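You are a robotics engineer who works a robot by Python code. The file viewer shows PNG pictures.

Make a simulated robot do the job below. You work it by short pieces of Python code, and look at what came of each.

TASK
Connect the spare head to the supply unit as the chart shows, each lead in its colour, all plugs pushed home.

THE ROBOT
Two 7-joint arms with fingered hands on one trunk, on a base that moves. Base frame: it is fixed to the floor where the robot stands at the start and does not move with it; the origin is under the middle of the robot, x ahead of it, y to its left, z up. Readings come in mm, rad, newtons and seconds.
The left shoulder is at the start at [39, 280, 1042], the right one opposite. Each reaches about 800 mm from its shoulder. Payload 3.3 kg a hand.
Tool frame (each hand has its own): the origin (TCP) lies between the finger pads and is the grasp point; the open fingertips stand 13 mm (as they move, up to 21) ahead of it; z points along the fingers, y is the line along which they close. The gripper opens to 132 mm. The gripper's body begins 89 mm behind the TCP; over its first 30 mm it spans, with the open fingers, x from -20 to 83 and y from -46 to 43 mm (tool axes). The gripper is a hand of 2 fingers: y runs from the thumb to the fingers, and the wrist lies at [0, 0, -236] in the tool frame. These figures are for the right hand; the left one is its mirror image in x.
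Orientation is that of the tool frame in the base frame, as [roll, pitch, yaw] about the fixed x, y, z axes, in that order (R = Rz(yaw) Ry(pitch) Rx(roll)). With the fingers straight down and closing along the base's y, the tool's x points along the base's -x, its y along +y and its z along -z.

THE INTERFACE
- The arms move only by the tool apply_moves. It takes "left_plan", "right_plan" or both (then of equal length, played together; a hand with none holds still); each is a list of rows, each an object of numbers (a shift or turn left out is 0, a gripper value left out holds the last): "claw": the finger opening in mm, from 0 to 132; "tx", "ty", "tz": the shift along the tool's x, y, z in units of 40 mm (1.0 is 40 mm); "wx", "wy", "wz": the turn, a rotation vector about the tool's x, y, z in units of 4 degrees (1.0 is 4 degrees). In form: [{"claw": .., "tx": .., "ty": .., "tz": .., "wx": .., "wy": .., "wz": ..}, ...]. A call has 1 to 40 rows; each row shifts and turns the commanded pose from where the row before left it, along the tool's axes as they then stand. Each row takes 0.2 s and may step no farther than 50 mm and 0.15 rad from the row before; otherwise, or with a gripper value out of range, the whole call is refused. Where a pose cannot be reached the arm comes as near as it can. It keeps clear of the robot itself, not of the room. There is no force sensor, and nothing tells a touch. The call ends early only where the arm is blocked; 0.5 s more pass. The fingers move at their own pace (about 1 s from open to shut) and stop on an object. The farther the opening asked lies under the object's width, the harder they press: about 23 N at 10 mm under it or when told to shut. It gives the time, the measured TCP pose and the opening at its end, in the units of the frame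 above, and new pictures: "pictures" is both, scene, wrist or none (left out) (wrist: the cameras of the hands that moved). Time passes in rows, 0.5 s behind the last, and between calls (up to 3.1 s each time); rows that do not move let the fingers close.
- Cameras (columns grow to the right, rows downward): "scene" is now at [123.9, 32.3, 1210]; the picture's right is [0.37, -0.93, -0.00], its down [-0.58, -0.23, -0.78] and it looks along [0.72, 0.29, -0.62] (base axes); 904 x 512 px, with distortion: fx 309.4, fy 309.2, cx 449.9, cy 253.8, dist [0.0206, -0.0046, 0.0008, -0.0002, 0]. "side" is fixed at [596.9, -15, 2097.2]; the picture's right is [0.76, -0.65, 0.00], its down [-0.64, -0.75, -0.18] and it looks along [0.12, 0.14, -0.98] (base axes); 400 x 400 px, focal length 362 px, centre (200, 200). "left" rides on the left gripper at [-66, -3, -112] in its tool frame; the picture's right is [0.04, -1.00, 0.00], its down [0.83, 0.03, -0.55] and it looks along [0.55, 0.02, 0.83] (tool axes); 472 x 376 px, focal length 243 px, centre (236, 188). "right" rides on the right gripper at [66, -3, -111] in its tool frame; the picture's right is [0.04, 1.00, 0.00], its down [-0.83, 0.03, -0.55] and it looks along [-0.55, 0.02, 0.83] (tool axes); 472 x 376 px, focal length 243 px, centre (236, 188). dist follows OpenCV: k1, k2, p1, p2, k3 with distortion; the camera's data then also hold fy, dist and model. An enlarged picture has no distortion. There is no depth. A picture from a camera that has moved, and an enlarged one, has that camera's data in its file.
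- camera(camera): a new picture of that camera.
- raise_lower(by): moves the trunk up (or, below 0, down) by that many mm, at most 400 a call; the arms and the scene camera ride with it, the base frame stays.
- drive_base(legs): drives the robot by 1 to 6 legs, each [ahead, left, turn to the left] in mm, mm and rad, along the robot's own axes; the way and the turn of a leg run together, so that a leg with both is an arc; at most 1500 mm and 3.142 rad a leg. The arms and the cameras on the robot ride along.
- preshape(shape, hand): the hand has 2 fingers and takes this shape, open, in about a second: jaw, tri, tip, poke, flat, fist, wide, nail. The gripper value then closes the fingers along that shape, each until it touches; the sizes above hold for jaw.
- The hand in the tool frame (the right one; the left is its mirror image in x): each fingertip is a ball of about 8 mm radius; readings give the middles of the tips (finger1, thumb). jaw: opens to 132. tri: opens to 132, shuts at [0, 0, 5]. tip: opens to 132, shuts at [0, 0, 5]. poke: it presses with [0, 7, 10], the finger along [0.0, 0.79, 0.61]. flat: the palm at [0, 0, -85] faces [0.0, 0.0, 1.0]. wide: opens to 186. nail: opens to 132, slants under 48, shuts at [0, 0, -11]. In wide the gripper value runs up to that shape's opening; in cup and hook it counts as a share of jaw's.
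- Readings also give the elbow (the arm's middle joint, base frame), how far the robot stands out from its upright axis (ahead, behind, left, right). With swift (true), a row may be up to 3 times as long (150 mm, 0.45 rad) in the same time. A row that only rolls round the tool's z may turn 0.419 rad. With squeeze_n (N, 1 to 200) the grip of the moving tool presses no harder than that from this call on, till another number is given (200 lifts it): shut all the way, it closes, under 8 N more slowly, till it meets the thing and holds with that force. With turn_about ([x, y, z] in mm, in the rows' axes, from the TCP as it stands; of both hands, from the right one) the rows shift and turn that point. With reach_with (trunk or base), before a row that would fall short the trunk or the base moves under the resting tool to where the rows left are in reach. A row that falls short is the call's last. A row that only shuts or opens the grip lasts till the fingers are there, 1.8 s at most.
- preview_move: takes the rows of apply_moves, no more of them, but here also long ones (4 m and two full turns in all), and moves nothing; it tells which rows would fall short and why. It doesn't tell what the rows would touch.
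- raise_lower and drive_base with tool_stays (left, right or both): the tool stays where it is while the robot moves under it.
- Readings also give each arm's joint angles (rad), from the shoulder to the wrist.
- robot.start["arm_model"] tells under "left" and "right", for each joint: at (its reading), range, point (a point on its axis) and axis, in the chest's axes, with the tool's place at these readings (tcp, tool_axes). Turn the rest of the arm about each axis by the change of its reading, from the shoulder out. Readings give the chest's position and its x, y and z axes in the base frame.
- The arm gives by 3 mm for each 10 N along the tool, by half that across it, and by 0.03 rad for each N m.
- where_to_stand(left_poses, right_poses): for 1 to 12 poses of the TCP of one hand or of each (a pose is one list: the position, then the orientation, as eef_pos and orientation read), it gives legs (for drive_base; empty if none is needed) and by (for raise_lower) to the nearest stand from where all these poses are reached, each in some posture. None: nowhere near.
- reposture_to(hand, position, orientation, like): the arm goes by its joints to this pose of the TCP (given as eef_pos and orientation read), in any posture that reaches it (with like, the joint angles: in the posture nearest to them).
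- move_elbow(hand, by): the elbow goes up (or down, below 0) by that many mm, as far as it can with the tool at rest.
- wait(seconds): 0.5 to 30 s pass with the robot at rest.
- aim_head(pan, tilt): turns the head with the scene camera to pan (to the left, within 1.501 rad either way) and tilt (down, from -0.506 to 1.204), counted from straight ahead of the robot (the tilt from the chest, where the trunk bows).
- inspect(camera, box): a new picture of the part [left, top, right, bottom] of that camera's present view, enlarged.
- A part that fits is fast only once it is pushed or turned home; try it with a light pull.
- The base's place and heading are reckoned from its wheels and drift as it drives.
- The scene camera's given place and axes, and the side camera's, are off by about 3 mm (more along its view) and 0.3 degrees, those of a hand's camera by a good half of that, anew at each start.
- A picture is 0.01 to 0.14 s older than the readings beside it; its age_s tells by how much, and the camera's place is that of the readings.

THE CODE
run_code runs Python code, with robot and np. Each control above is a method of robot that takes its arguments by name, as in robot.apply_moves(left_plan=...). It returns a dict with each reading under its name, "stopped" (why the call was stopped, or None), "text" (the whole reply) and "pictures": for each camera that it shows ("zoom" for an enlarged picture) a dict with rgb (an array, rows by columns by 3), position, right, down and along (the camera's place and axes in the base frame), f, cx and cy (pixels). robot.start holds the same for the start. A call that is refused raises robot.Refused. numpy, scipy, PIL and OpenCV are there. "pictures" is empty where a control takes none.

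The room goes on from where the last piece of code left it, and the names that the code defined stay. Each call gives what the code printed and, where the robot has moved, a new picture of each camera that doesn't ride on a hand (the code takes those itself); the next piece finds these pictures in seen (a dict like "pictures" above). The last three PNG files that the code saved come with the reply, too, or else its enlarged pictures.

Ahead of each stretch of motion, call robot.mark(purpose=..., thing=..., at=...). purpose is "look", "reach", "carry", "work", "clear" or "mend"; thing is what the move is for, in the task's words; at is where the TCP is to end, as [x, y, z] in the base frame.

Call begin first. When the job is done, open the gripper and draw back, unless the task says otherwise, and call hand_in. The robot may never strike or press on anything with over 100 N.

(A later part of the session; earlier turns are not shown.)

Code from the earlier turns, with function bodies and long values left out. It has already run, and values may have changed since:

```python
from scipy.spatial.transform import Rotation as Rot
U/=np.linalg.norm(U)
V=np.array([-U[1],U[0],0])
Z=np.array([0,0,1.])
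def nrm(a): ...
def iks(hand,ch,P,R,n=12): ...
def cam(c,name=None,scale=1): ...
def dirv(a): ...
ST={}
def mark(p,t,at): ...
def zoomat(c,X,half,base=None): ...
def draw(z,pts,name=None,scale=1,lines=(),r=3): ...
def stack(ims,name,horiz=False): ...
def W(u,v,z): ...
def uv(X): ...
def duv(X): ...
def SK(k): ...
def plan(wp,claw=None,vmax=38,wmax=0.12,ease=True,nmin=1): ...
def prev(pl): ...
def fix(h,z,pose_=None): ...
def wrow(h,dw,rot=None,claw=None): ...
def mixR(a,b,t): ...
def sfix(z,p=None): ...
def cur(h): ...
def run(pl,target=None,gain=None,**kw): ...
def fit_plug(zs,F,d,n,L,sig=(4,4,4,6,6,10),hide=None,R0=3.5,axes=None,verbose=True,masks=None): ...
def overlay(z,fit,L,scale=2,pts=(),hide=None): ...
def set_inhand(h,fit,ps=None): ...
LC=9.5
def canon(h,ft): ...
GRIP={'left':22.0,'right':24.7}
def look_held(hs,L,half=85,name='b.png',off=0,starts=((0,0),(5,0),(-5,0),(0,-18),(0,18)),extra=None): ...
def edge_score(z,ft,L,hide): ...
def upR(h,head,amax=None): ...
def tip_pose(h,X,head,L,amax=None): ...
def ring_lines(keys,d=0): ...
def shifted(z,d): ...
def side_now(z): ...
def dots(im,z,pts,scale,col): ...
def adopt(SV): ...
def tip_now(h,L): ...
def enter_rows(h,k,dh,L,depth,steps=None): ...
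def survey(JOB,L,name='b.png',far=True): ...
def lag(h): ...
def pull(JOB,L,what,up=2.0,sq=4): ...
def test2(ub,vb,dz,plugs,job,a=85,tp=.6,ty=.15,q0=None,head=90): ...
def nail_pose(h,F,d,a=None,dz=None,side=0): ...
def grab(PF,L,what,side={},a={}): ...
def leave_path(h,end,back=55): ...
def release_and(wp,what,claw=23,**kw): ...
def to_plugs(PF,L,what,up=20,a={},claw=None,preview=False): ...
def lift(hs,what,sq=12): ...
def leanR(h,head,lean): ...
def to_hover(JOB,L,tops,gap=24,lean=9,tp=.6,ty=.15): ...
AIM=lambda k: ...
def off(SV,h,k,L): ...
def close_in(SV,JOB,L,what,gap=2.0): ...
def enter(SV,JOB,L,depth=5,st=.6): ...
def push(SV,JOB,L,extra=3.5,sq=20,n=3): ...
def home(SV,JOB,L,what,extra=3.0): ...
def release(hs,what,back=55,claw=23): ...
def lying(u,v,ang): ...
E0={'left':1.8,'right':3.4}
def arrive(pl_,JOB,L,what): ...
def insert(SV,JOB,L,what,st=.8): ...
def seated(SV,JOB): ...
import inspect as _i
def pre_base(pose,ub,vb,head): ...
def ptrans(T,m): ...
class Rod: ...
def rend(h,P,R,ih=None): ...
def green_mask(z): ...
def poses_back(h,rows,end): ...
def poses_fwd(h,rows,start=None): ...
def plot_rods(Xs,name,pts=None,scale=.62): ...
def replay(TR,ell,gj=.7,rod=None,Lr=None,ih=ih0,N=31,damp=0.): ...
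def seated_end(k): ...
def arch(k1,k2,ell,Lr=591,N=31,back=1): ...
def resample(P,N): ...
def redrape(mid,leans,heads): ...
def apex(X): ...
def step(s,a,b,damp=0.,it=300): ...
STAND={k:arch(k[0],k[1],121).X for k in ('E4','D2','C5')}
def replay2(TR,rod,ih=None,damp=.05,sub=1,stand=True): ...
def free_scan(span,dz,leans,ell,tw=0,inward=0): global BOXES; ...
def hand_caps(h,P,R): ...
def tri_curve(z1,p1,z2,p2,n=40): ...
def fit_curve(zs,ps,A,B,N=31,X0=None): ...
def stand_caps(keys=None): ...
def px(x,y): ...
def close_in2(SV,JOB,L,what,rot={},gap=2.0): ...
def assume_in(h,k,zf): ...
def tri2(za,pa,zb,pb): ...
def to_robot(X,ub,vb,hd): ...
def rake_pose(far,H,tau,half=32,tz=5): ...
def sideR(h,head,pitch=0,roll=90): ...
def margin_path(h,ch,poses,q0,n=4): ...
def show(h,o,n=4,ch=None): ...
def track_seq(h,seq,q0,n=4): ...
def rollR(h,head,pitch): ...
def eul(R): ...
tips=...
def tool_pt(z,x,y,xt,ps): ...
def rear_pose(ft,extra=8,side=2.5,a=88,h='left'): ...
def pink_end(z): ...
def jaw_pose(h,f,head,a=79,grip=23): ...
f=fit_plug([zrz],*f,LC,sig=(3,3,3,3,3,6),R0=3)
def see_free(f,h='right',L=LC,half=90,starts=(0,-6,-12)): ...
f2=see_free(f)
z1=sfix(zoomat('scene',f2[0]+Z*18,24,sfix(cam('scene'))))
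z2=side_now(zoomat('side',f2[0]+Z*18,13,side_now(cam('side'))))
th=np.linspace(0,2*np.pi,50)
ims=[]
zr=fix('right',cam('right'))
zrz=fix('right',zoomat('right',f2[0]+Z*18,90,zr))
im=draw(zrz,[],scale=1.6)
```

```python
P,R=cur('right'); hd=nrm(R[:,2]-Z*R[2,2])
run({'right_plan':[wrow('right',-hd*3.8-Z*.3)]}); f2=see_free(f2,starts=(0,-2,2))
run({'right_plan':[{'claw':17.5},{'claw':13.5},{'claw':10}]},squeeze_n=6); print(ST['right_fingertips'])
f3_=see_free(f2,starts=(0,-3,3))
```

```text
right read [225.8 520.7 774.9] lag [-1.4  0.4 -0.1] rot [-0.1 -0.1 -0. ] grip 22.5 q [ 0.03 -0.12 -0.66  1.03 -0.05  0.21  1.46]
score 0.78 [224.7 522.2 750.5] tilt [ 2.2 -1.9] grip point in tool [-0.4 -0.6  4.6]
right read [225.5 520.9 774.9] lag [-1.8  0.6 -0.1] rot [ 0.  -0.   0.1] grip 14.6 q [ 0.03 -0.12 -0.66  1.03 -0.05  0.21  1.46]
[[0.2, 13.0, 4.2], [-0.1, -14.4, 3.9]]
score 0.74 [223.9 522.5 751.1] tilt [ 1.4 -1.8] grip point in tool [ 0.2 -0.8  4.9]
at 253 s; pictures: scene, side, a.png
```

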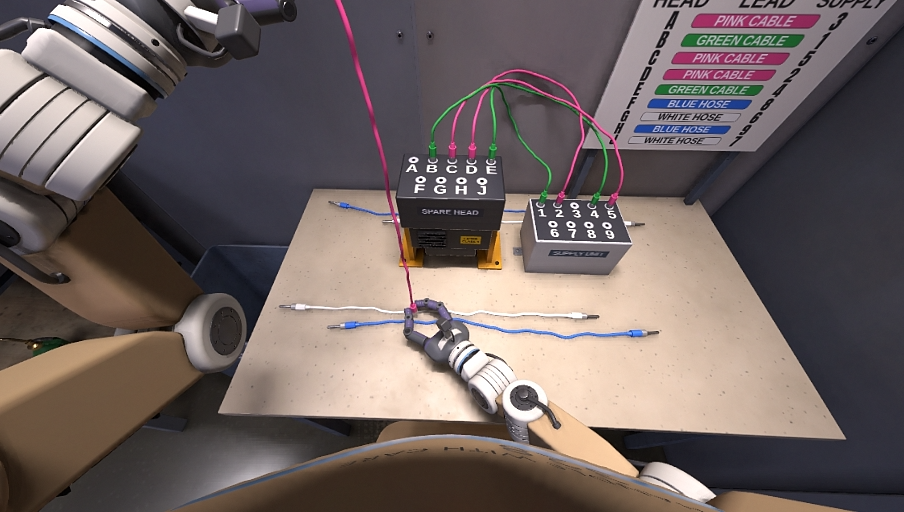

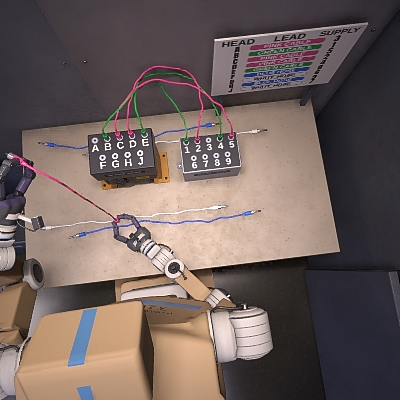

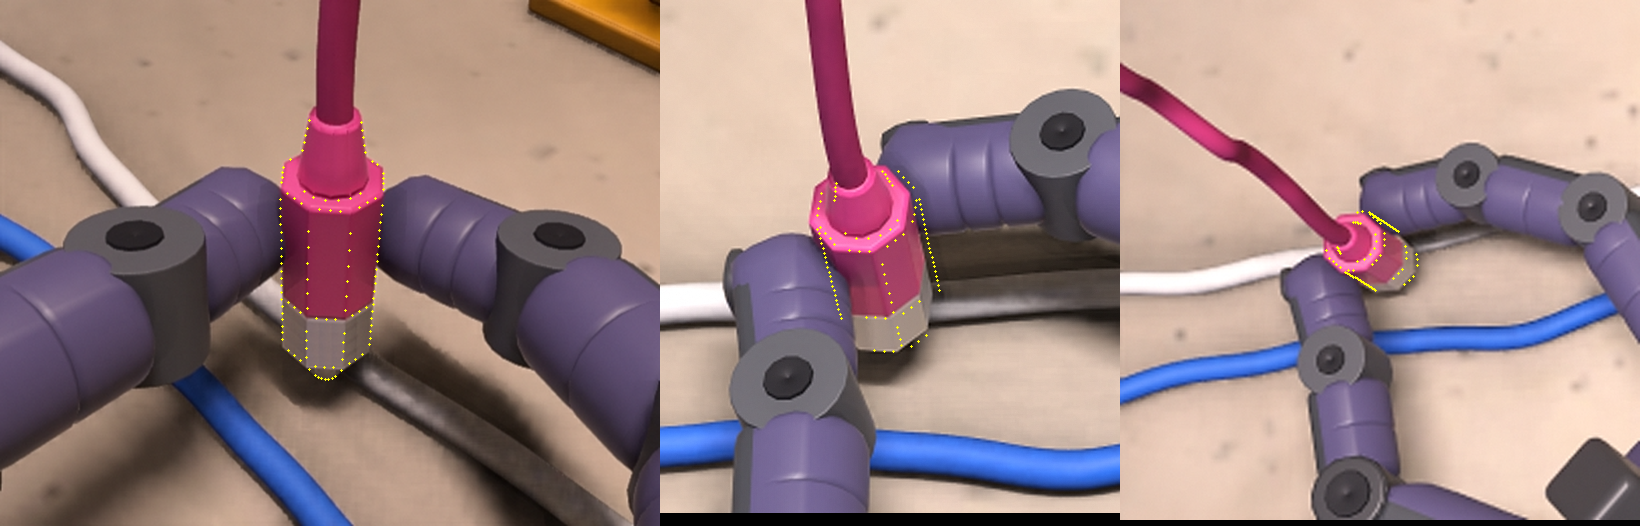

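```python
run({'right_plan':[{'claw':6}]},squeeze_n=13); print(ST['right_fingertips'])
f3_=see_free(f3_,starts=(0,-3,3)); set_inhand('right',canon('right',f3_))
```

```text
right read [225.5 520.9 774.9] lag [-1.8  0.6 -0.1] rot [ 0.  -0.   0.1] grip 12.8 q [ 0.03 -0.12 -0.66  1.03 -0.05  0.21  1.46]
[[0.7, 12.0, 3.6], [0.1, -12.8, 3.7]]
score 0.73 [224.3 522.3 751.2] tilt [ 1.4 -1.9] grip point in tool [ 0.3 -0.6  4.5]
right in hand: face [-22.3  -0.7   8.9] a 78.9 yaw -0.3 | grip 22.7 behind face, e 0.1
at 254 s; pictures: scene, side, a.png
```

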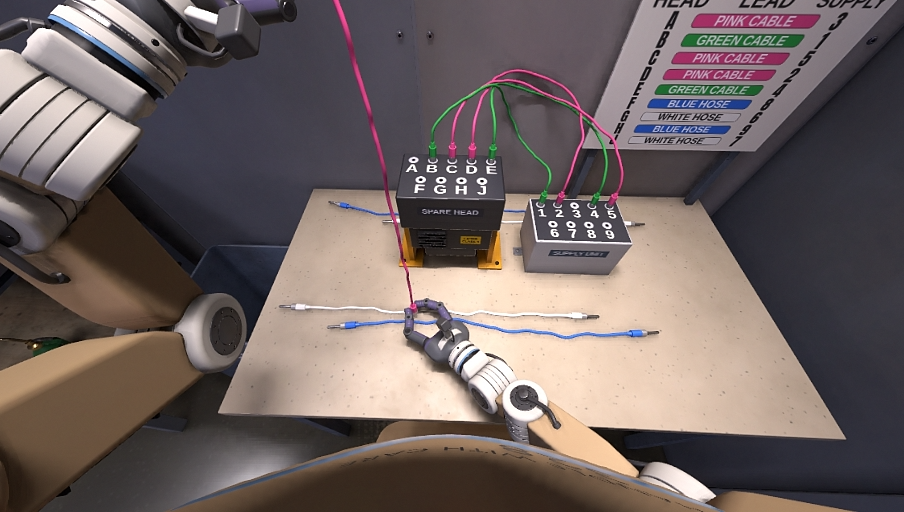

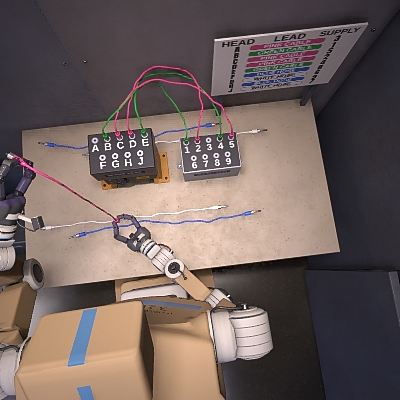

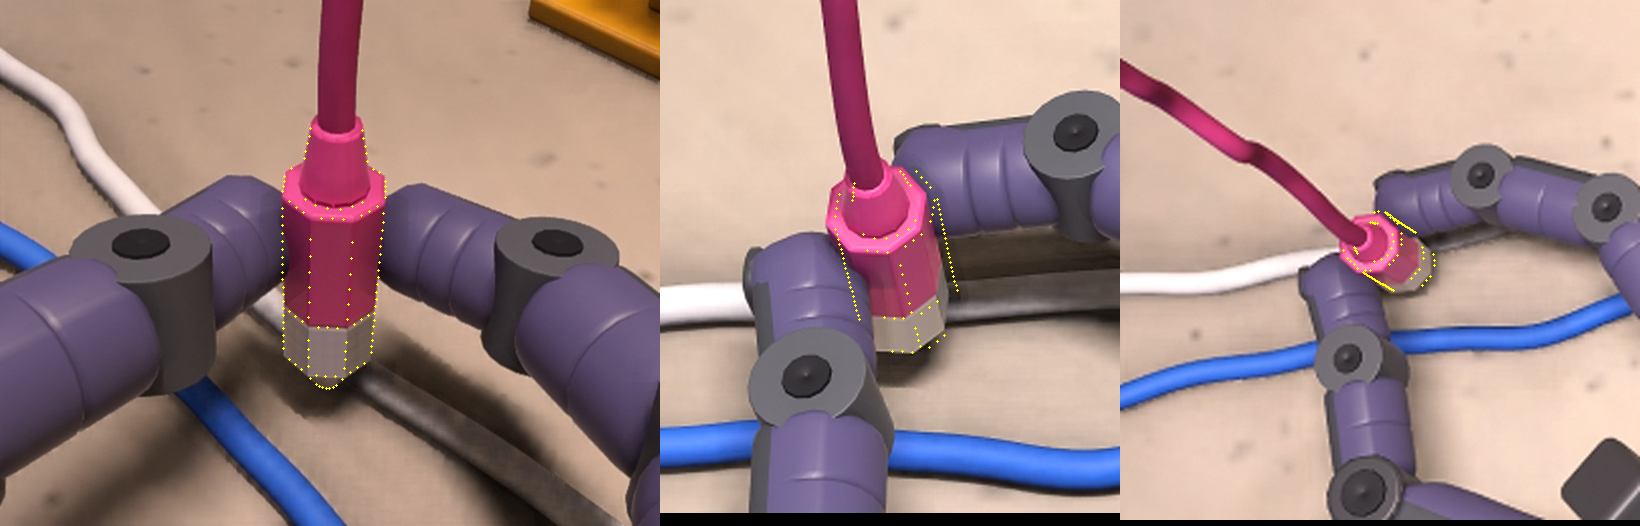

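```python
def hang_rod(ell,gj=.7,Lr=591):
    a=rend('left',*cur('left')); b=rend('right',*cur('right'))
    X,_=resample([a[0],a[0]+a[1]*18-[0,0,8],a[0]+a[1]*32-[0,0,45],a[0]*.65+b[0]*.35+a[1]*25,a[0]*.3+b[0]*.7+a[1]*10,b[0]+b[1]*40,b[0]],31)
    r=Rod(X,ell,gj); r.ds=Lr/30; r.step(a,b); r.off=r.twist(r.X,a,b); r.phi=0.; return r
def leanRoll(h,head,lean,roll):
    R=leanR(h,head,lean); return Rot.from_rotvec(dirv(head)*np.radians(roll)).as_matrix()@R
def sim_plan(pl_,rods,name='a.png',damp=.12,hold=2,stand=False,step=2):
    TR2={h:poses_fwd(h,pl_[h+'_plan']) for h in ('left','right')}; ims=[]
    for r in rods:
        r2,Xs=replay2({h:TR2[h]+TR2[h][-1:]*hold for h in TR2},r,damp=damp,sub=2,stand=stand)
        low=[(i,X[np.argmin(X[4:-4,2])+4].round(0).tolist()) for i,X in enumerate(Xs) if i%4==0]
        print(r.ell,'twist %.0f'%np.degrees(r2.phi),'mid',[X[15].round(0).tolist() for X in Xs[::3]])
        ims.append(plot_rods(Xs[::step]+Xs[-1:],None,np.vstack(list(STAND.values()))).crop((50,0,1400,600)))
    stack(ims,name)
JOB={'left':('A',66),'right':('3',90)}
hv={h:tip_pose(h,SK(k)+Z*24,hd,LC) for h,(k,hd) in JOB.items()}
Pl,Rl=cur('left'); Pr,Rr=cur('right')
wp={'left':[(W(140,610,1350),mixR(Rl,leanRoll('left',66,0,60),.6)),(W(130,660,1310),leanRoll('left',68,8,40)),(W(150,740,1240),leanRoll('left',68,18,12)),(W(200,760,1140),leanR('left',67,12)),(hv['left'][0]+Z*40-V*8,leanR('left',66,4)),hv['left']],
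    'right':[(W(330,520,900),leanR('right',122,4)),(W(500,590,1080),leanR('right',105,10)),(W(590,735,1150),leanR('right',95,14)),(W(592,725,1050),leanR('right',92,9)),(hv['right'][0]+Z*40-V*12,leanR('right',90,3)),hv['right']]}
pl4=plan(wp,vmax=36,wmax=.115); prev(pl4); sim_plan(pl4,[hang_rod(90),hang_rod(118)])
```

```text
rows 27 | left hand would fall short: row 8, 11, 12, 13 (row 8: joint 5, 7 at its end (1 is at the shoulder); short by 4.0 mm and 0.07 rad; another posture of the arm reaches the last pose; with reach_with the robot looks for a place from which the rows are in reach)
right hand would fall short: row 14, 15, 16, 17, 18, 20 (row 14: joint 4 at its end (1 is at the shoulder); short by 32.0 mm and 0.035 rad; another posture of the arm reaches the last pose; with reach_with the robot looks for a place from which the rows are in reach)
left fingertips at the last pose, as now bent (base frame): [[564.0, 530.0, 1048.0], [576.0, 510.0, 1049.0]]
right fingertips at the last pose, as now bent (base frame): [[904.0, 328.0, 927.0], [882.0, 340.0, 926.0]]
90 twist 58 mid [[228.0, 538.0, 1087.0], [182.0, 585.0, 1099.0], [154.0, 574.0, 1098.0], [181.0, 582.0, 1095.0], [237.0, 618.0, 1095.0], [296.0, 681.0, 1103.0], [347.0, 765.0, 1108.0], [378.0, 824.0, 1045.0], [384.0, 838.0, 964.0], [379.0, 829.0, 904.0]]
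118 twist 60 mid [[227.0, 530.0, 1089.0], [292.0, 482.0, 1142.0], [303.0, 431.0, 1198.0], [264.0, 426.0, 1209.0], [267.0, 470.0, 1201.0], [311.0, 541.0, 1207.0], [356.0, 629.0, 1215.0], [378.0, 625.0, 1219.0], [394.0, 612.0, 1137.0], [386.0, 612.0, 1044.0]]
at 254 s; pictures: scene, side, a.png
```

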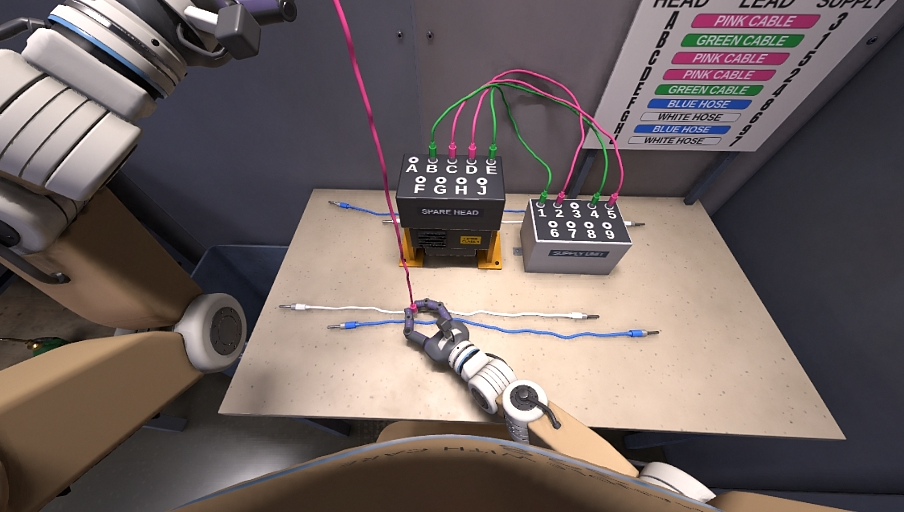

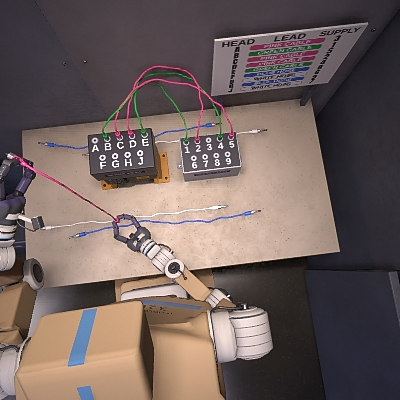

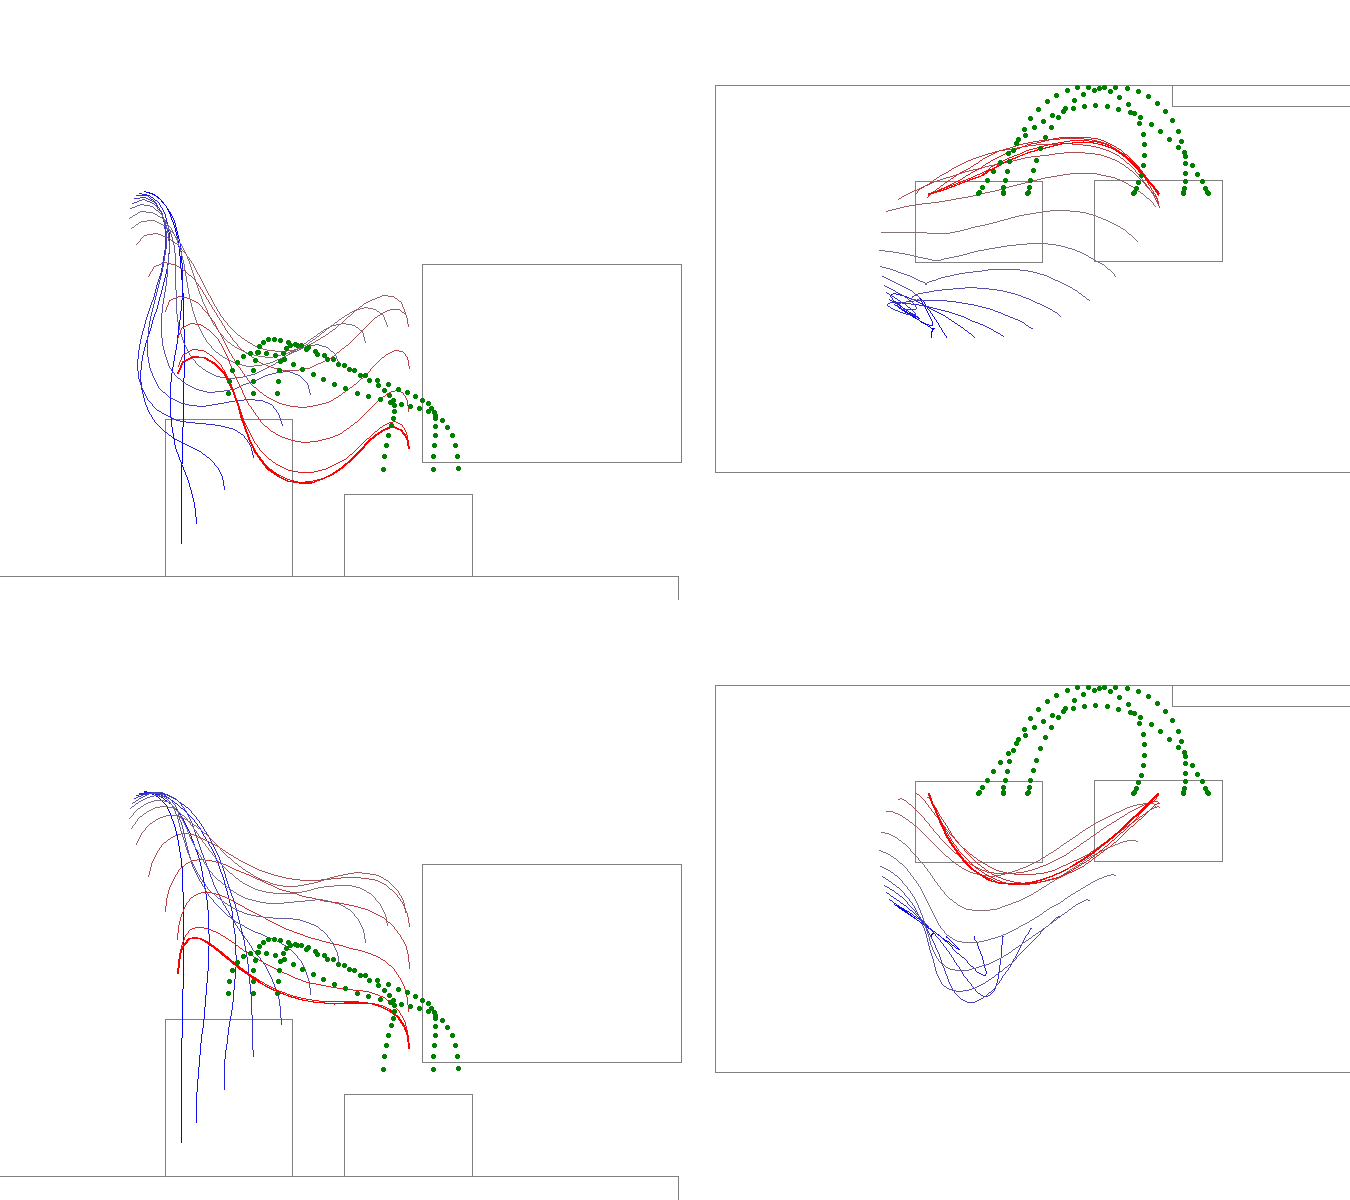

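```python
wp={'left':[(W(130,660,1360),rollR('left',85,-12)),(W(110,730,1330),leanRoll('left',92,5,60)),(W(120,780,1265),leanRoll('left',85,16,22))],
    'right':[(W(400,545,880),leanR('right',118,2)),(W(560,660,1020),leanR('right',102,8)),(W(610,770,1140),leanR('right',97,14))]}
pl4=plan(wp,vmax=36,wmax=.115); prev(pl4)
wpB={h:wp[h]+w for h,w in {'left':[(W(190,775,1150),leanR('left',72,12)),(hv['left'][0]+Z*40-V*8,leanR('left',66,4)),hv['left']],'right':[(W(594,740,1050),leanR('right',92,9)),(hv['right'][0]+Z*40-V*12,leanR('right',90,3)),hv['right']]}.items()}
pl5=plan(wpB,vmax=36,wmax=.115); prev(pl5); sim_plan(pl5,[hang_rod(90),hang_rod(118)])
```

```text
rows 21 | every row is in reach
left fingertips at the last pose, as now bent (base frame): [[486.0, 589.0, 1273.0], [504.0, 575.0, 1266.0]]
right fingertips at the last pose, as now bent (base frame): [[931.0, 336.0, 1138.0], [908.0, 346.0, 1138.0]]
rows 29 | left hand would fall short: row 22 (row 22: the arm would meet the robot's body; short by 10.0 mm and 0.035 rad; another posture of the arm reaches the last pose; with reach_with the robot looks for a place from which the rows are in reach)
left fingertips at the last pose, as now bent (base frame): [[564.0, 530.0, 1048.0], [576.0, 510.0, 1049.0]]
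right fingertips at the last pose, as now bent (base frame): [[904.0, 327.0, 926.0], [882.0, 340.0, 926.0]]
90 twist 58 mid [[228.0, 538.0, 1087.0], [187.0, 576.0, 1087.0], [198.0, 615.0, 1083.0], [238.0, 649.0, 1094.0], [281.0, 687.0, 1112.0], [311.0, 736.0, 1127.0], [338.0, 790.0, 1138.0], [355.0, 824.0, 1117.0], [375.0, 844.0, 1027.0], [382.0, 839.0, 940.0], [378.0, 825.0, 902.0]]
118 twist 127 mid [[227.0, 530.0, 1089.0], [282.0, 517.0, 1123.0], [287.0, 503.0, 1152.0], [248.0, 581.0, 1125.0], [301.0, 707.0, 1134.0], [342.0, 782.0, 1171.0], [363.0, 844.0, 1201.0], [376.0, 876.0, 1204.0], [402.0, 899.0, 1143.0], [418.0, 893.0, 1083.0], [417.0, 899.0, 1054.0]]
at 254 s; pictures: scene, side, a.png
```

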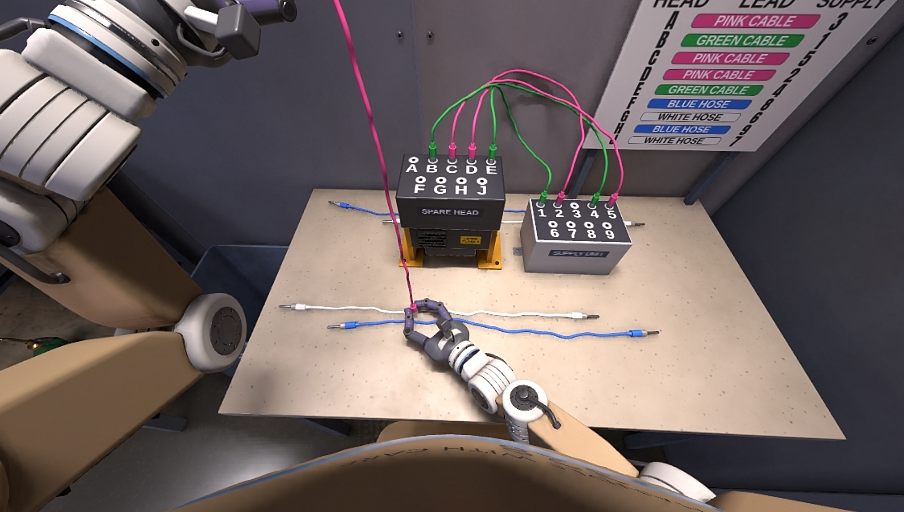

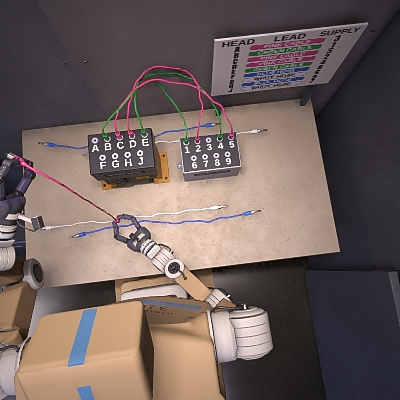

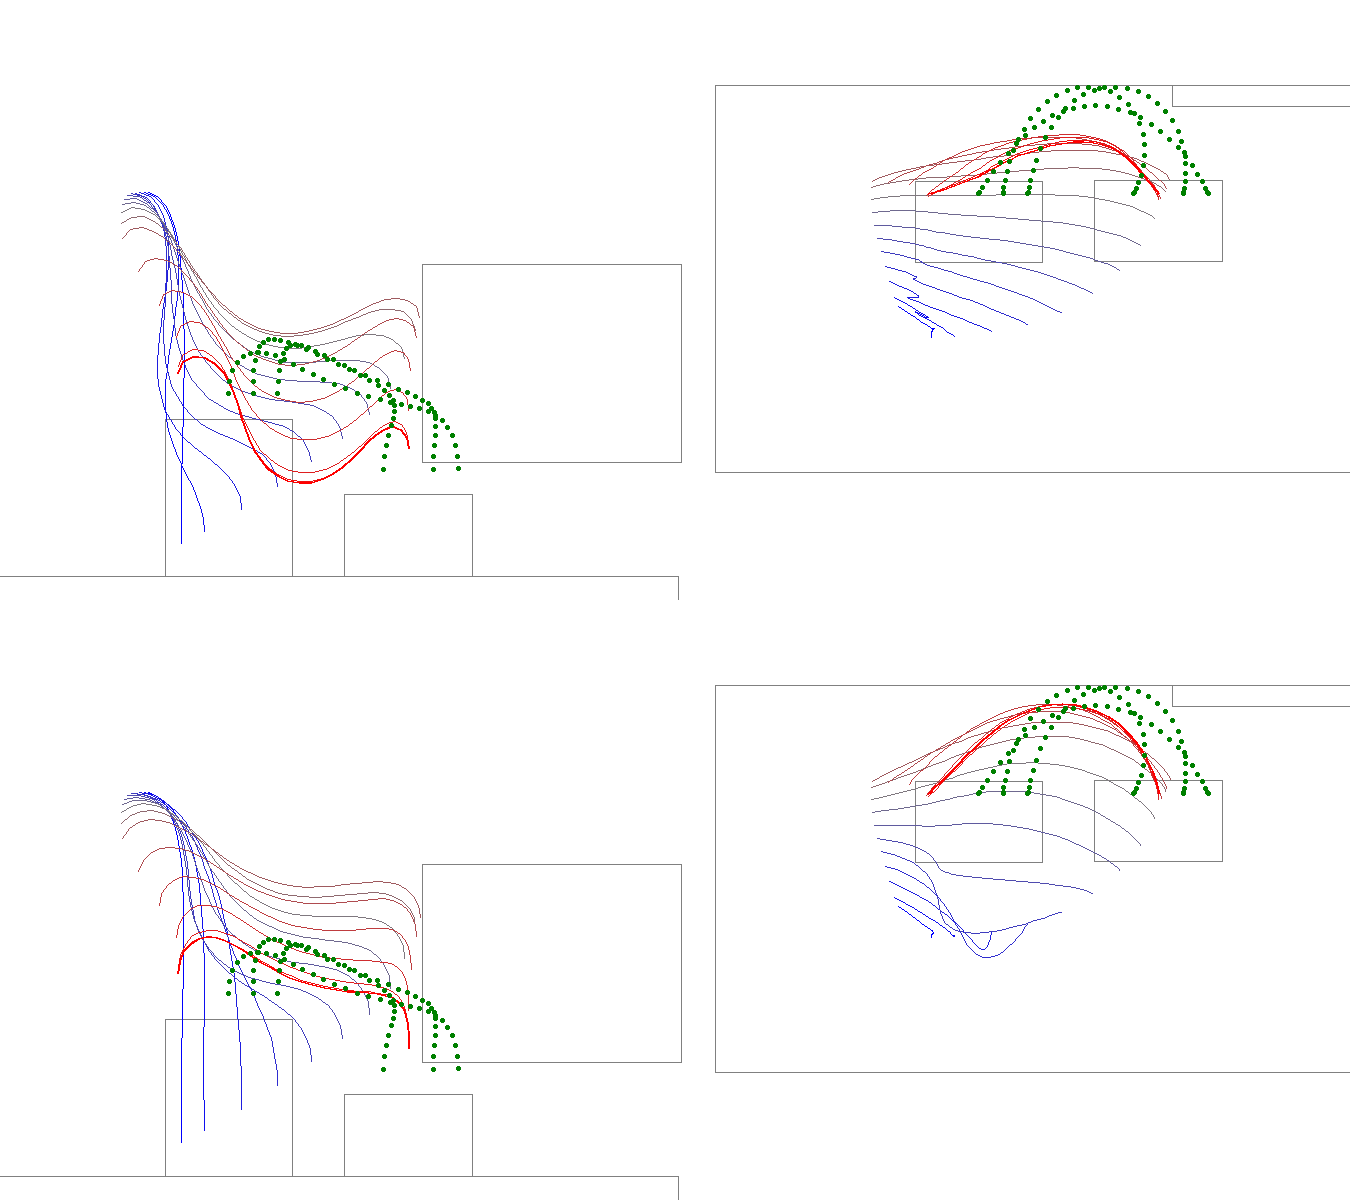

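```python
mark('carry','pink cable',hv['right'][0]-Z*33); run(pl4,gain=.7); E0['right']=0.; GRIP['right']=22.7; GRIP['left']=24.3; E0['left']=2.0; _=look_held(['left','right'],LC); print(uv(np.array(ST['left_elbow'])))
```

```text
left read [ 119.   780.1 1265.4] lag [-1.   0.1  0.4] rot [0.1 0.  0.1] grip 8.4 q [ 1.19 -0.08 -0.56  1.46  1.11 -1.45  0.68]
right read [ 610.6  770.7 1139.9] lag [ 0.6  0.7 -0.1] rot [-0.   0.2 -0.2] grip 12.7 q [ 0.81  0.34  0.05  1.71 -1.13 -1.1   2.69]
left in hand: face [22.9 -0.  -6.1] a 79.1 yaw 2.0 | grip 23.6 behind face, e 1.4
   scores [0.71, 0.71, 0.71, 0.69, 0.47] roll 2  world tilt (u,v) [-20.7 -11.3]
right in hand: face [-22.1  -0.6   8.3] a 79.9 yaw 0.1 | grip 22.4 behind face, e -0.2
   scores [0.68, 0.68, 0.68, 0.68, 0.68] roll 1  world tilt (u,v) [  2.1 -14.7]
[  66.65  424.48 1170.3 ]
at 263 s; pictures: scene, side, b.png
```

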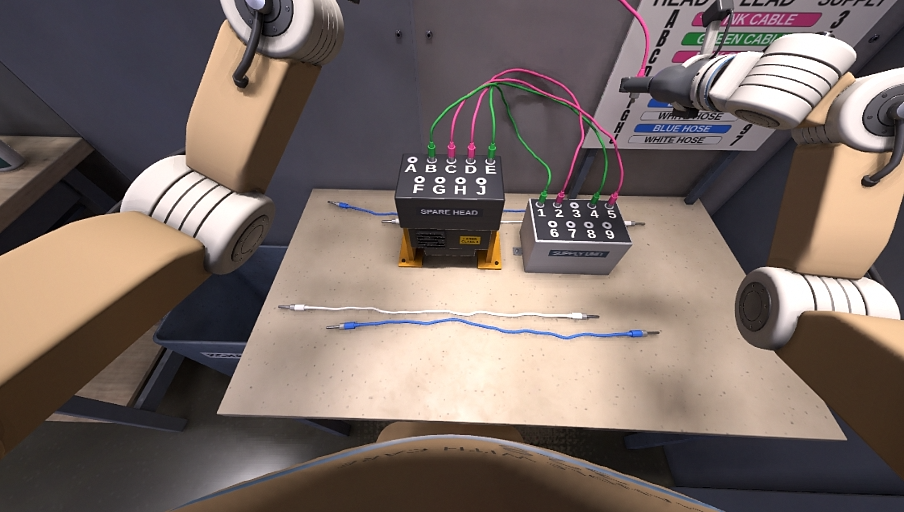

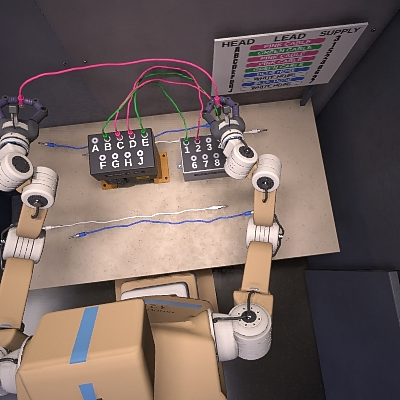

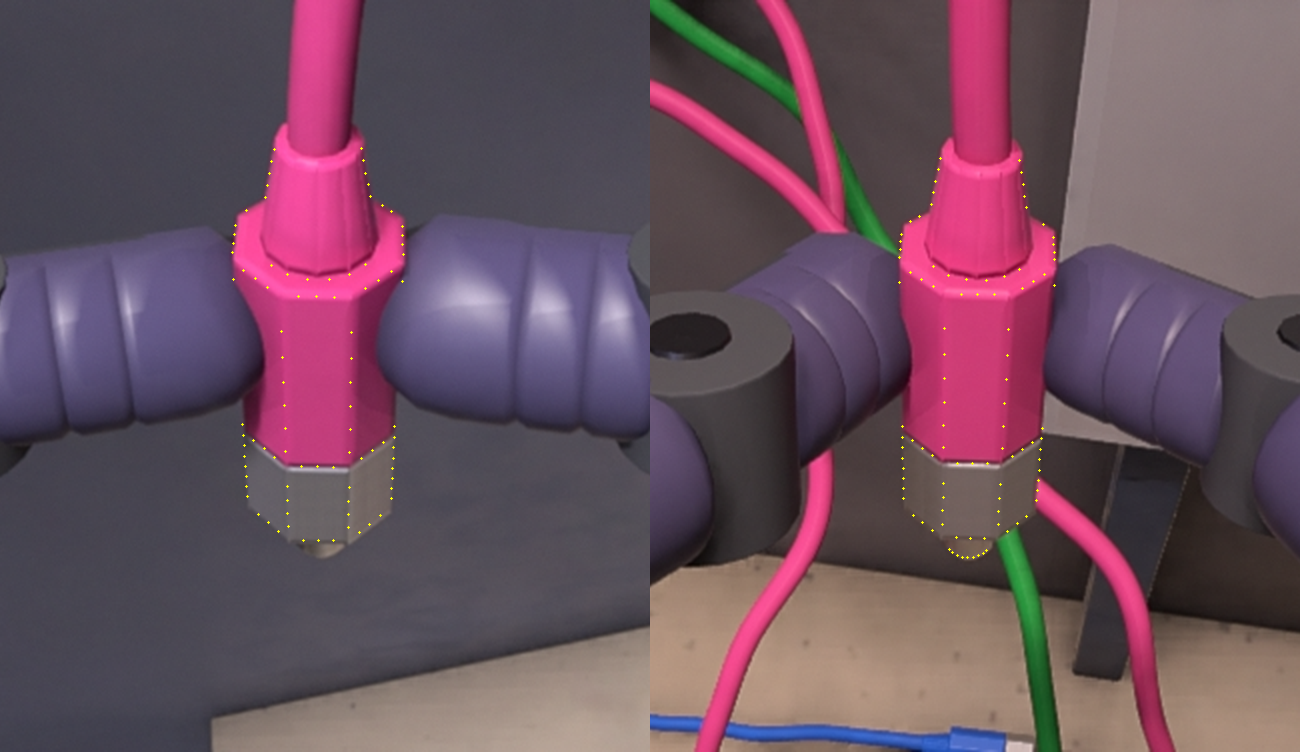

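```python
JOB={'left':('A',66),'right':('3',90)}
hv={h:tip_pose(h,SK(k)+Z*24,hd,LC) for h,(k,hd) in JOB.items()}
for hm,lm,Xm in [(72,10,(190,775,1150)),(78,4,(170,775,1170)),(66,2,(140,770,1180)),(85,2,(160,770,1150))]:
    wp={'left':[(W(*Xm),leanR('left',hm,lm)),(hv['left'][0]+Z*40-V*6-U*6,leanR('left',67,2)),hv['left']],'right':[(W(594,740,1050),leanR('right',92,9)),(hv['right'][0]+Z*40-V*12,leanR('right',90,3)),hv['right']]}
    pl5=plan(wp,vmax=30,wmax=.1); r=robot.preview_move(**pl5); print(hm,lm,len(pl5['left_plan']),r['text'][:150])
ch=(np.array(ST['chest position']),np.array(ST['chest axes']).T)
for x in iks('left',ch,*cur('left'),14): print(round(x[0],2),x[1].round(2),x[2].round(0))
```

```text
72 10 11 every row is in reach
left fingertips at the last pose, as now bent (base frame): [[565.0, 530.0, 1047.0], [578.0, 510.0, 1048.0]]
right fingertips at
78 4 11 every row is in reach
left fingertips at the last pose, as now bent (base frame): [[565.0, 530.0, 1047.0], [578.0, 510.0, 1048.0]]
right fingertips at
66 2 14 every row is in reach
left fingertips at the last pose, as now bent (base frame): [[565.0, 530.0, 1047.0], [578.0, 510.0, 1048.0]]
right fingertips at
85 2 11 every row is in reach
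left fingertips at the last pose, as now bent (base frame): [[565.0, 530.0, 1047.0], [578.0, 510.0, 1048.0]]
right fingertips at
0.48 [ 1.14  0.08 -0.42  1.57 -0.19 -1.5   1.84] [  20.  422. 1157.]
0.46 [ 1.13  0.06 -0.48  1.57  0.17 -1.5   1.55] [  27.  421. 1153.]
0.45 [ 2.15  0.32 -1.9   1.46 -1.02 -0.53 -2.38] [ -32.  391. 1404.]
0.41 [ 2.11  0.33 -1.81  1.45 -1.06 -0.57 -2.43] [ -37.  395. 1394.]
0.36 [ 2.04  0.35 -1.69  1.43 -1.11 -0.63 -2.49] [ -41.  401. 1380.]
0.33 [ 1.17 -0.07 -0.54  1.46  0.99 -1.45  0.79] [  66.  424. 1165.]
0.28 [ 1.31  0.14 -0.41  1.43 -1.1  -1.42  2.72] [   1.  433. 1204.]
0.28 [ 1.92  0.37 -1.48  1.41 -1.19 -0.74 -2.61] [ -46.  411. 1353.]
0.28 [ 1.31  0.14 -0.41  1.43 -1.1  -1.42  2.72] [   1.  433. 1204.]
0.26 [ 1.19 -0.14 -0.48  1.41  1.17 -1.39  0.56] [  87.  423. 1171.]
0.19 [ 1.74  0.35 -1.16  1.38 -1.28 -0.92 -2.79] [ -44.  423. 1313.]
0.07 [ 1.62  0.31 -0.93  1.37 -1.32 -1.06 -2.93] [ -36.  429. 1284.]
0.02 [ 1.58  0.3  -0.86  1.37 -1.32 -1.1  -2.98] [ -33.  431. 1275.]
at 263 s; pictures: scene, side
```

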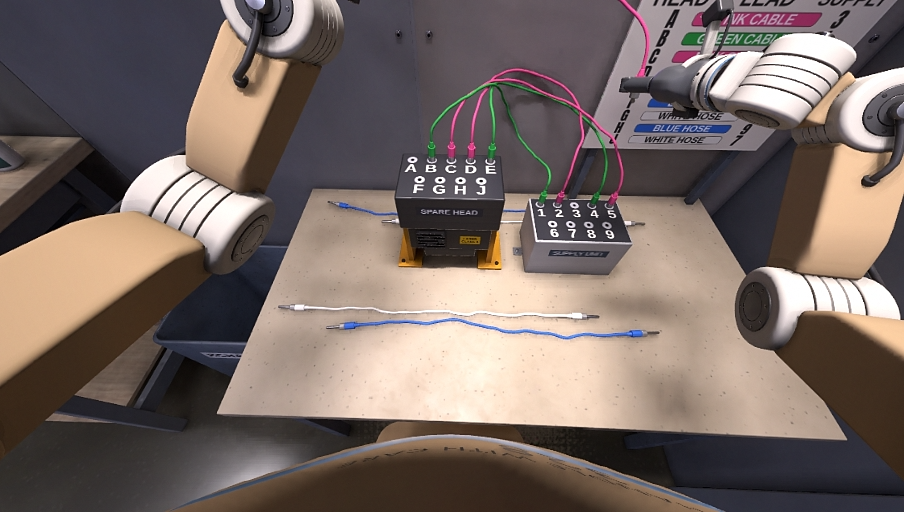

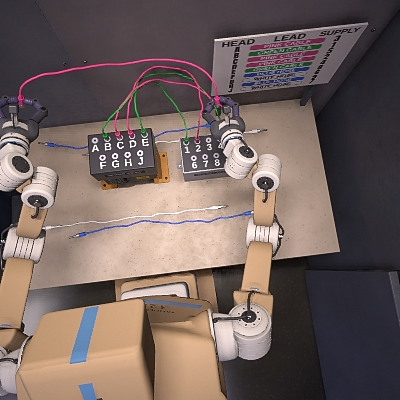

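```python
wp={'left':[(W(180,772,1155),leanR('left',74,9)),(hv['left'][0]+Z*40-V*6-U*6,leanR('left',67,2)),hv['left']],'right':[(W(594,738,1050),leanR('right',92,9)),(hv['right'][0]+Z*40-V*12,leanR('right',90,3)),hv['right']]}
pl5=plan(wp,vmax=28,wmax=.09); r=robot.preview_move(**pl5); print(r['text'][:100])
if 'every row' in r['text']: SV=arrive(pl5,JOB,LC,'pink cable'); print(uv(np.array(ST['left_elbow'])))
```

```text
every row is in reach
left fingertips at the last pose, as now bent (base frame): [[565.0, 530.0, 10
left read [ 221.1  765.2 1044.1] lag [-1.4  0.4 -1.2] rot [-0.1 -0.   0.1] grip 8.4 q [ 0.49 -0.04 -0.23  1.51 -0.29 -0.57  1.79]
right read [591.4 751.4 926. ] lag [ 1.2  0.  -0.7] rot [-0.3  0.1  0.2] grip 12.7 q [ 0.32  0.38 -0.61  1.44  0.41 -0.33  2.06]
left in hand: face [22.8 -0.2 -7.1] a 80.9 yaw 1.9 | grip 23.3 behind face, e 1.3
   scores [0.71, 0.71, 0.71, 0.71, 0.46] roll 2  world tilt (u,v) [-0.6 -1.8]
right in hand: face [-22.   -0.8   8. ] a 80.5 yaw -0.3 | grip 22.3 behind face, e -0.1
   scores [0.75, 0.75, 0.75, 0.75, 0.75] roll 0  world tilt (u,v) [-0.5 -0.8]
left dh [ 0.7 -1.6  0.8] | hand tip [-2.5  0.7 22.5] face z 32.0 tilt [-0.6 -1.8] | all tip [-2.7  0.3 23.1] face z 32.6 tilt [-0.7 -1.9]
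left in hand: face [22.2 -0.2 -7.7] a 81.0 yaw 1.9 | grip 22.5 behind face, e 0.8
right dh [-0.3  0.4 -0.6] | hand tip [ 1.1 -1.  24.1] face z 33.6 tilt [-0.5 -1.1] | all tip [ 1.1 -1.  24.3] face z 33.8 tilt [-0.4 -0.6]
right in hand: face [-21.7  -0.8   7.9] a 80.2 yaw -0.2 | grip 22.0 behind face, e -0.4
[  49.4   302.53 1012.3 ]
at 268 s; pictures: scene, side, b.png
```

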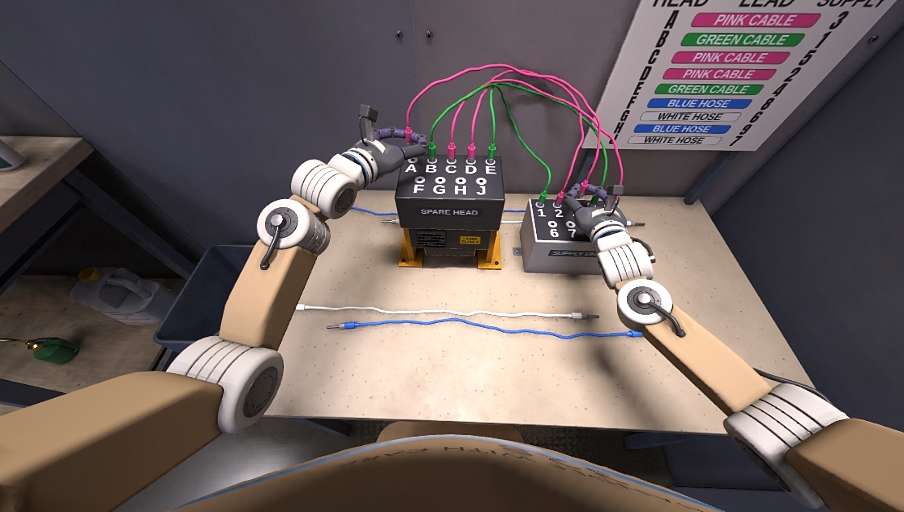

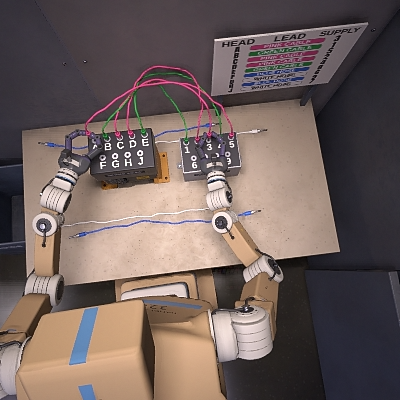

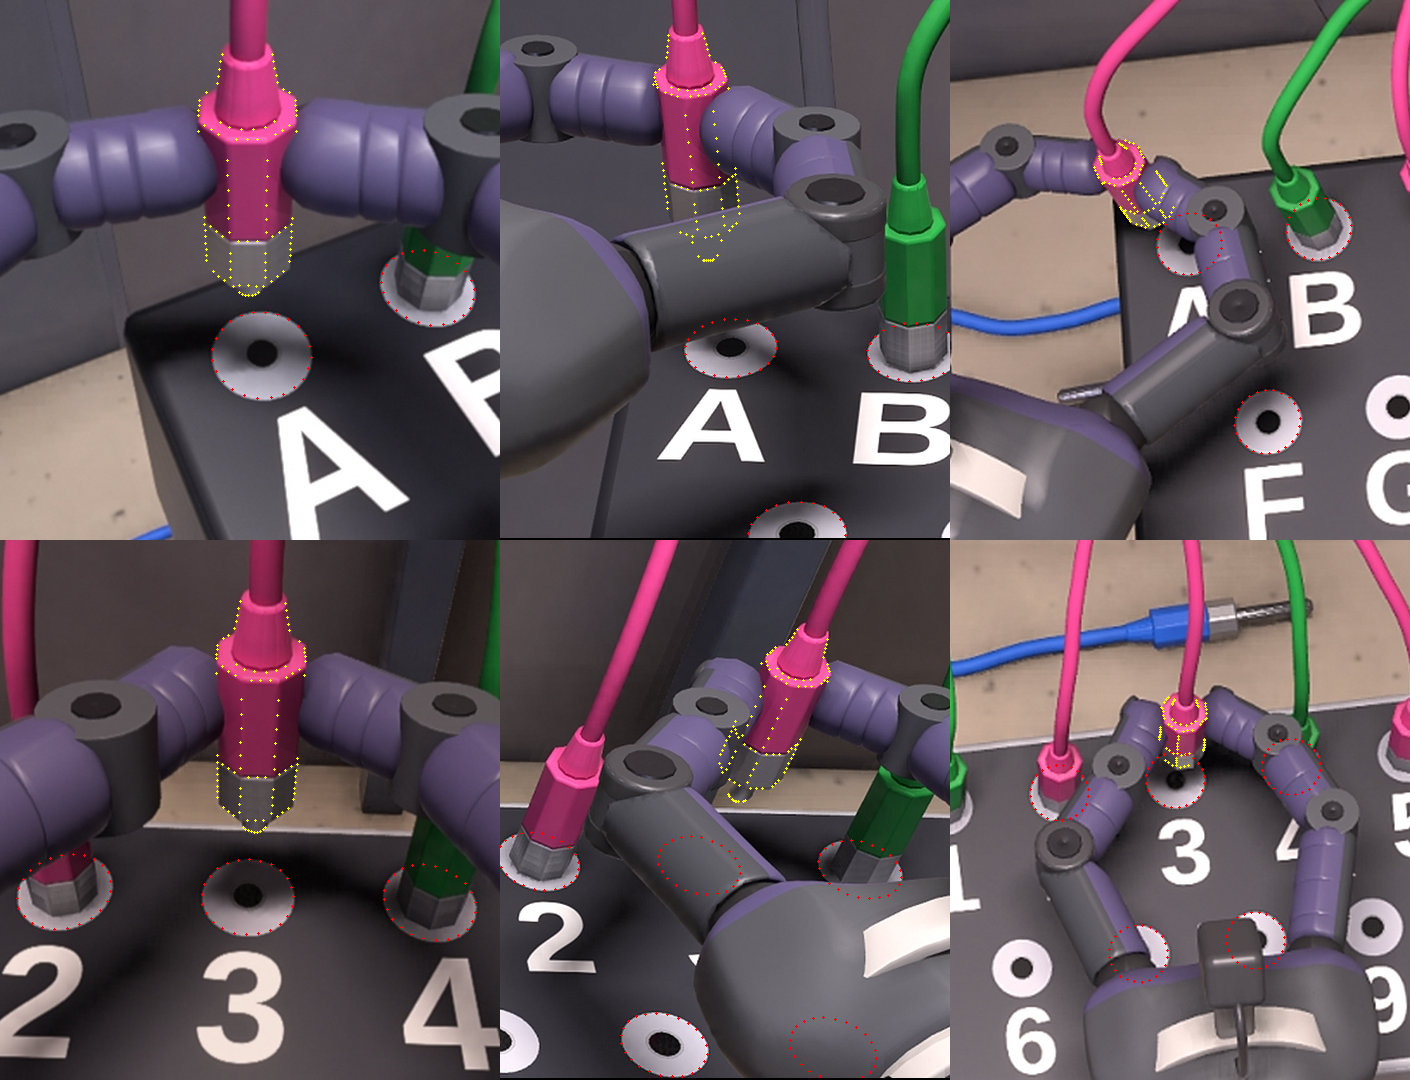

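```python
SV=close_in(SV,JOB,LC,'pink cable'); o={h:off(SV,h,k,LC)[0].round(1) for h,(k,hd) in JOB.items()}; print(o)
if all(np.linalg.norm(x[:2])<3.4 and 0.0<-x[2]<7 for x in o.values()):
    SV=enter(SV,JOB,LC,st=.8); print({h:off(SV,h,k,LC)[0].round(1) for h,(k,hd) in JOB.items()})
```

```text
left read [ 226.   763.7 1022.7] lag [ 1.8 -1.6 -0.7] rot [-0.1  0.   0. ] grip 8.4 q [ 0.46 -0.04 -0.24  1.46 -0.26 -0.51  1.76]
right read [591.4 753.3 904.5] lag [1.4 0.4 0.6] rot [-0.2  0.   0.1] grip 12.7 q [ 0.33  0.35 -0.61  1.33  0.41 -0.25  2.06]
left dh [ 1.9 -1.6 -0.6] | hand tip [ 1.  -1.   2.7] face z 12.2 tilt [-0.7 -1.9] | all tip [ 1.1 -0.8  2.4] face z 11.9 tilt [-0.5 -1.6]
left in hand: face [22.8 -0.2 -7.2] a 80.5 yaw 1.9 | grip 23.2 behind face, e 1.0
right dh [ 1.3  1.1 -1.1] | hand tip [-0.5  0.1  3.3] face z 12.8 tilt [-0.6 -1. ] | all tip [-0.4  0.5  2.8] face z 12.3 tilt [-0.4 -0.9]
right in hand: face [-22.1  -0.8   8.2] a 80.4 yaw -0.2 | grip 22.4 behind face, e -0.1
{'left': array([-0.3,  1.8, -2.4]), 'right': array([ 0.4, -0.1, -2.8])}
left read [ 224.7  765.1 1018.3] lag [ 1.9 -0.9  2.3] rot [ 0.1 -0.1 -0.2] grip 8.4 q [ 0.46 -0.04 -0.24  1.44 -0.26 -0.48  1.75]
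right read [590.2 753.4 898.5] lag [-0.   0.8  2.4] rot [ 0.1  0.  -0.2] grip 12.7 q [ 0.33  0.34 -0.61  1.3   0.42 -0.23  2.07]
left dh [ 2.3 -1.2 -0.4] | hand tip [ 0.1  0.1 -1.6] face z 7.9 tilt [ 0.5 -1.6] | all tip [ 0.3  0.6 -2.2] face z 7.3 tilt [ 0.6 -1.5]
left in hand: face [22.7 -0.6 -6.7] a 80.3 yaw 1.0 | grip 23.2 behind face, e 1.4
right dh [ 0.3  1.6 -1.7] | hand tip [-0.2  0.1 -1.5] face z 8.0 tilt [0.4 0.1] | all tip [-0.1  0.8 -2.3] face z 7.2 tilt [ 0.6 -0.3]
right in hand: face [-21.9  -0.5   8.6] a 80.0 yaw 0.8 | grip 22.3 behind face, e 0.3
{'left': array([-0.2,  0.2,  2.2]), 'right': array([ 0. , -0.2,  2.3])}
at 270 s; pictures: scene, side, b.png
```

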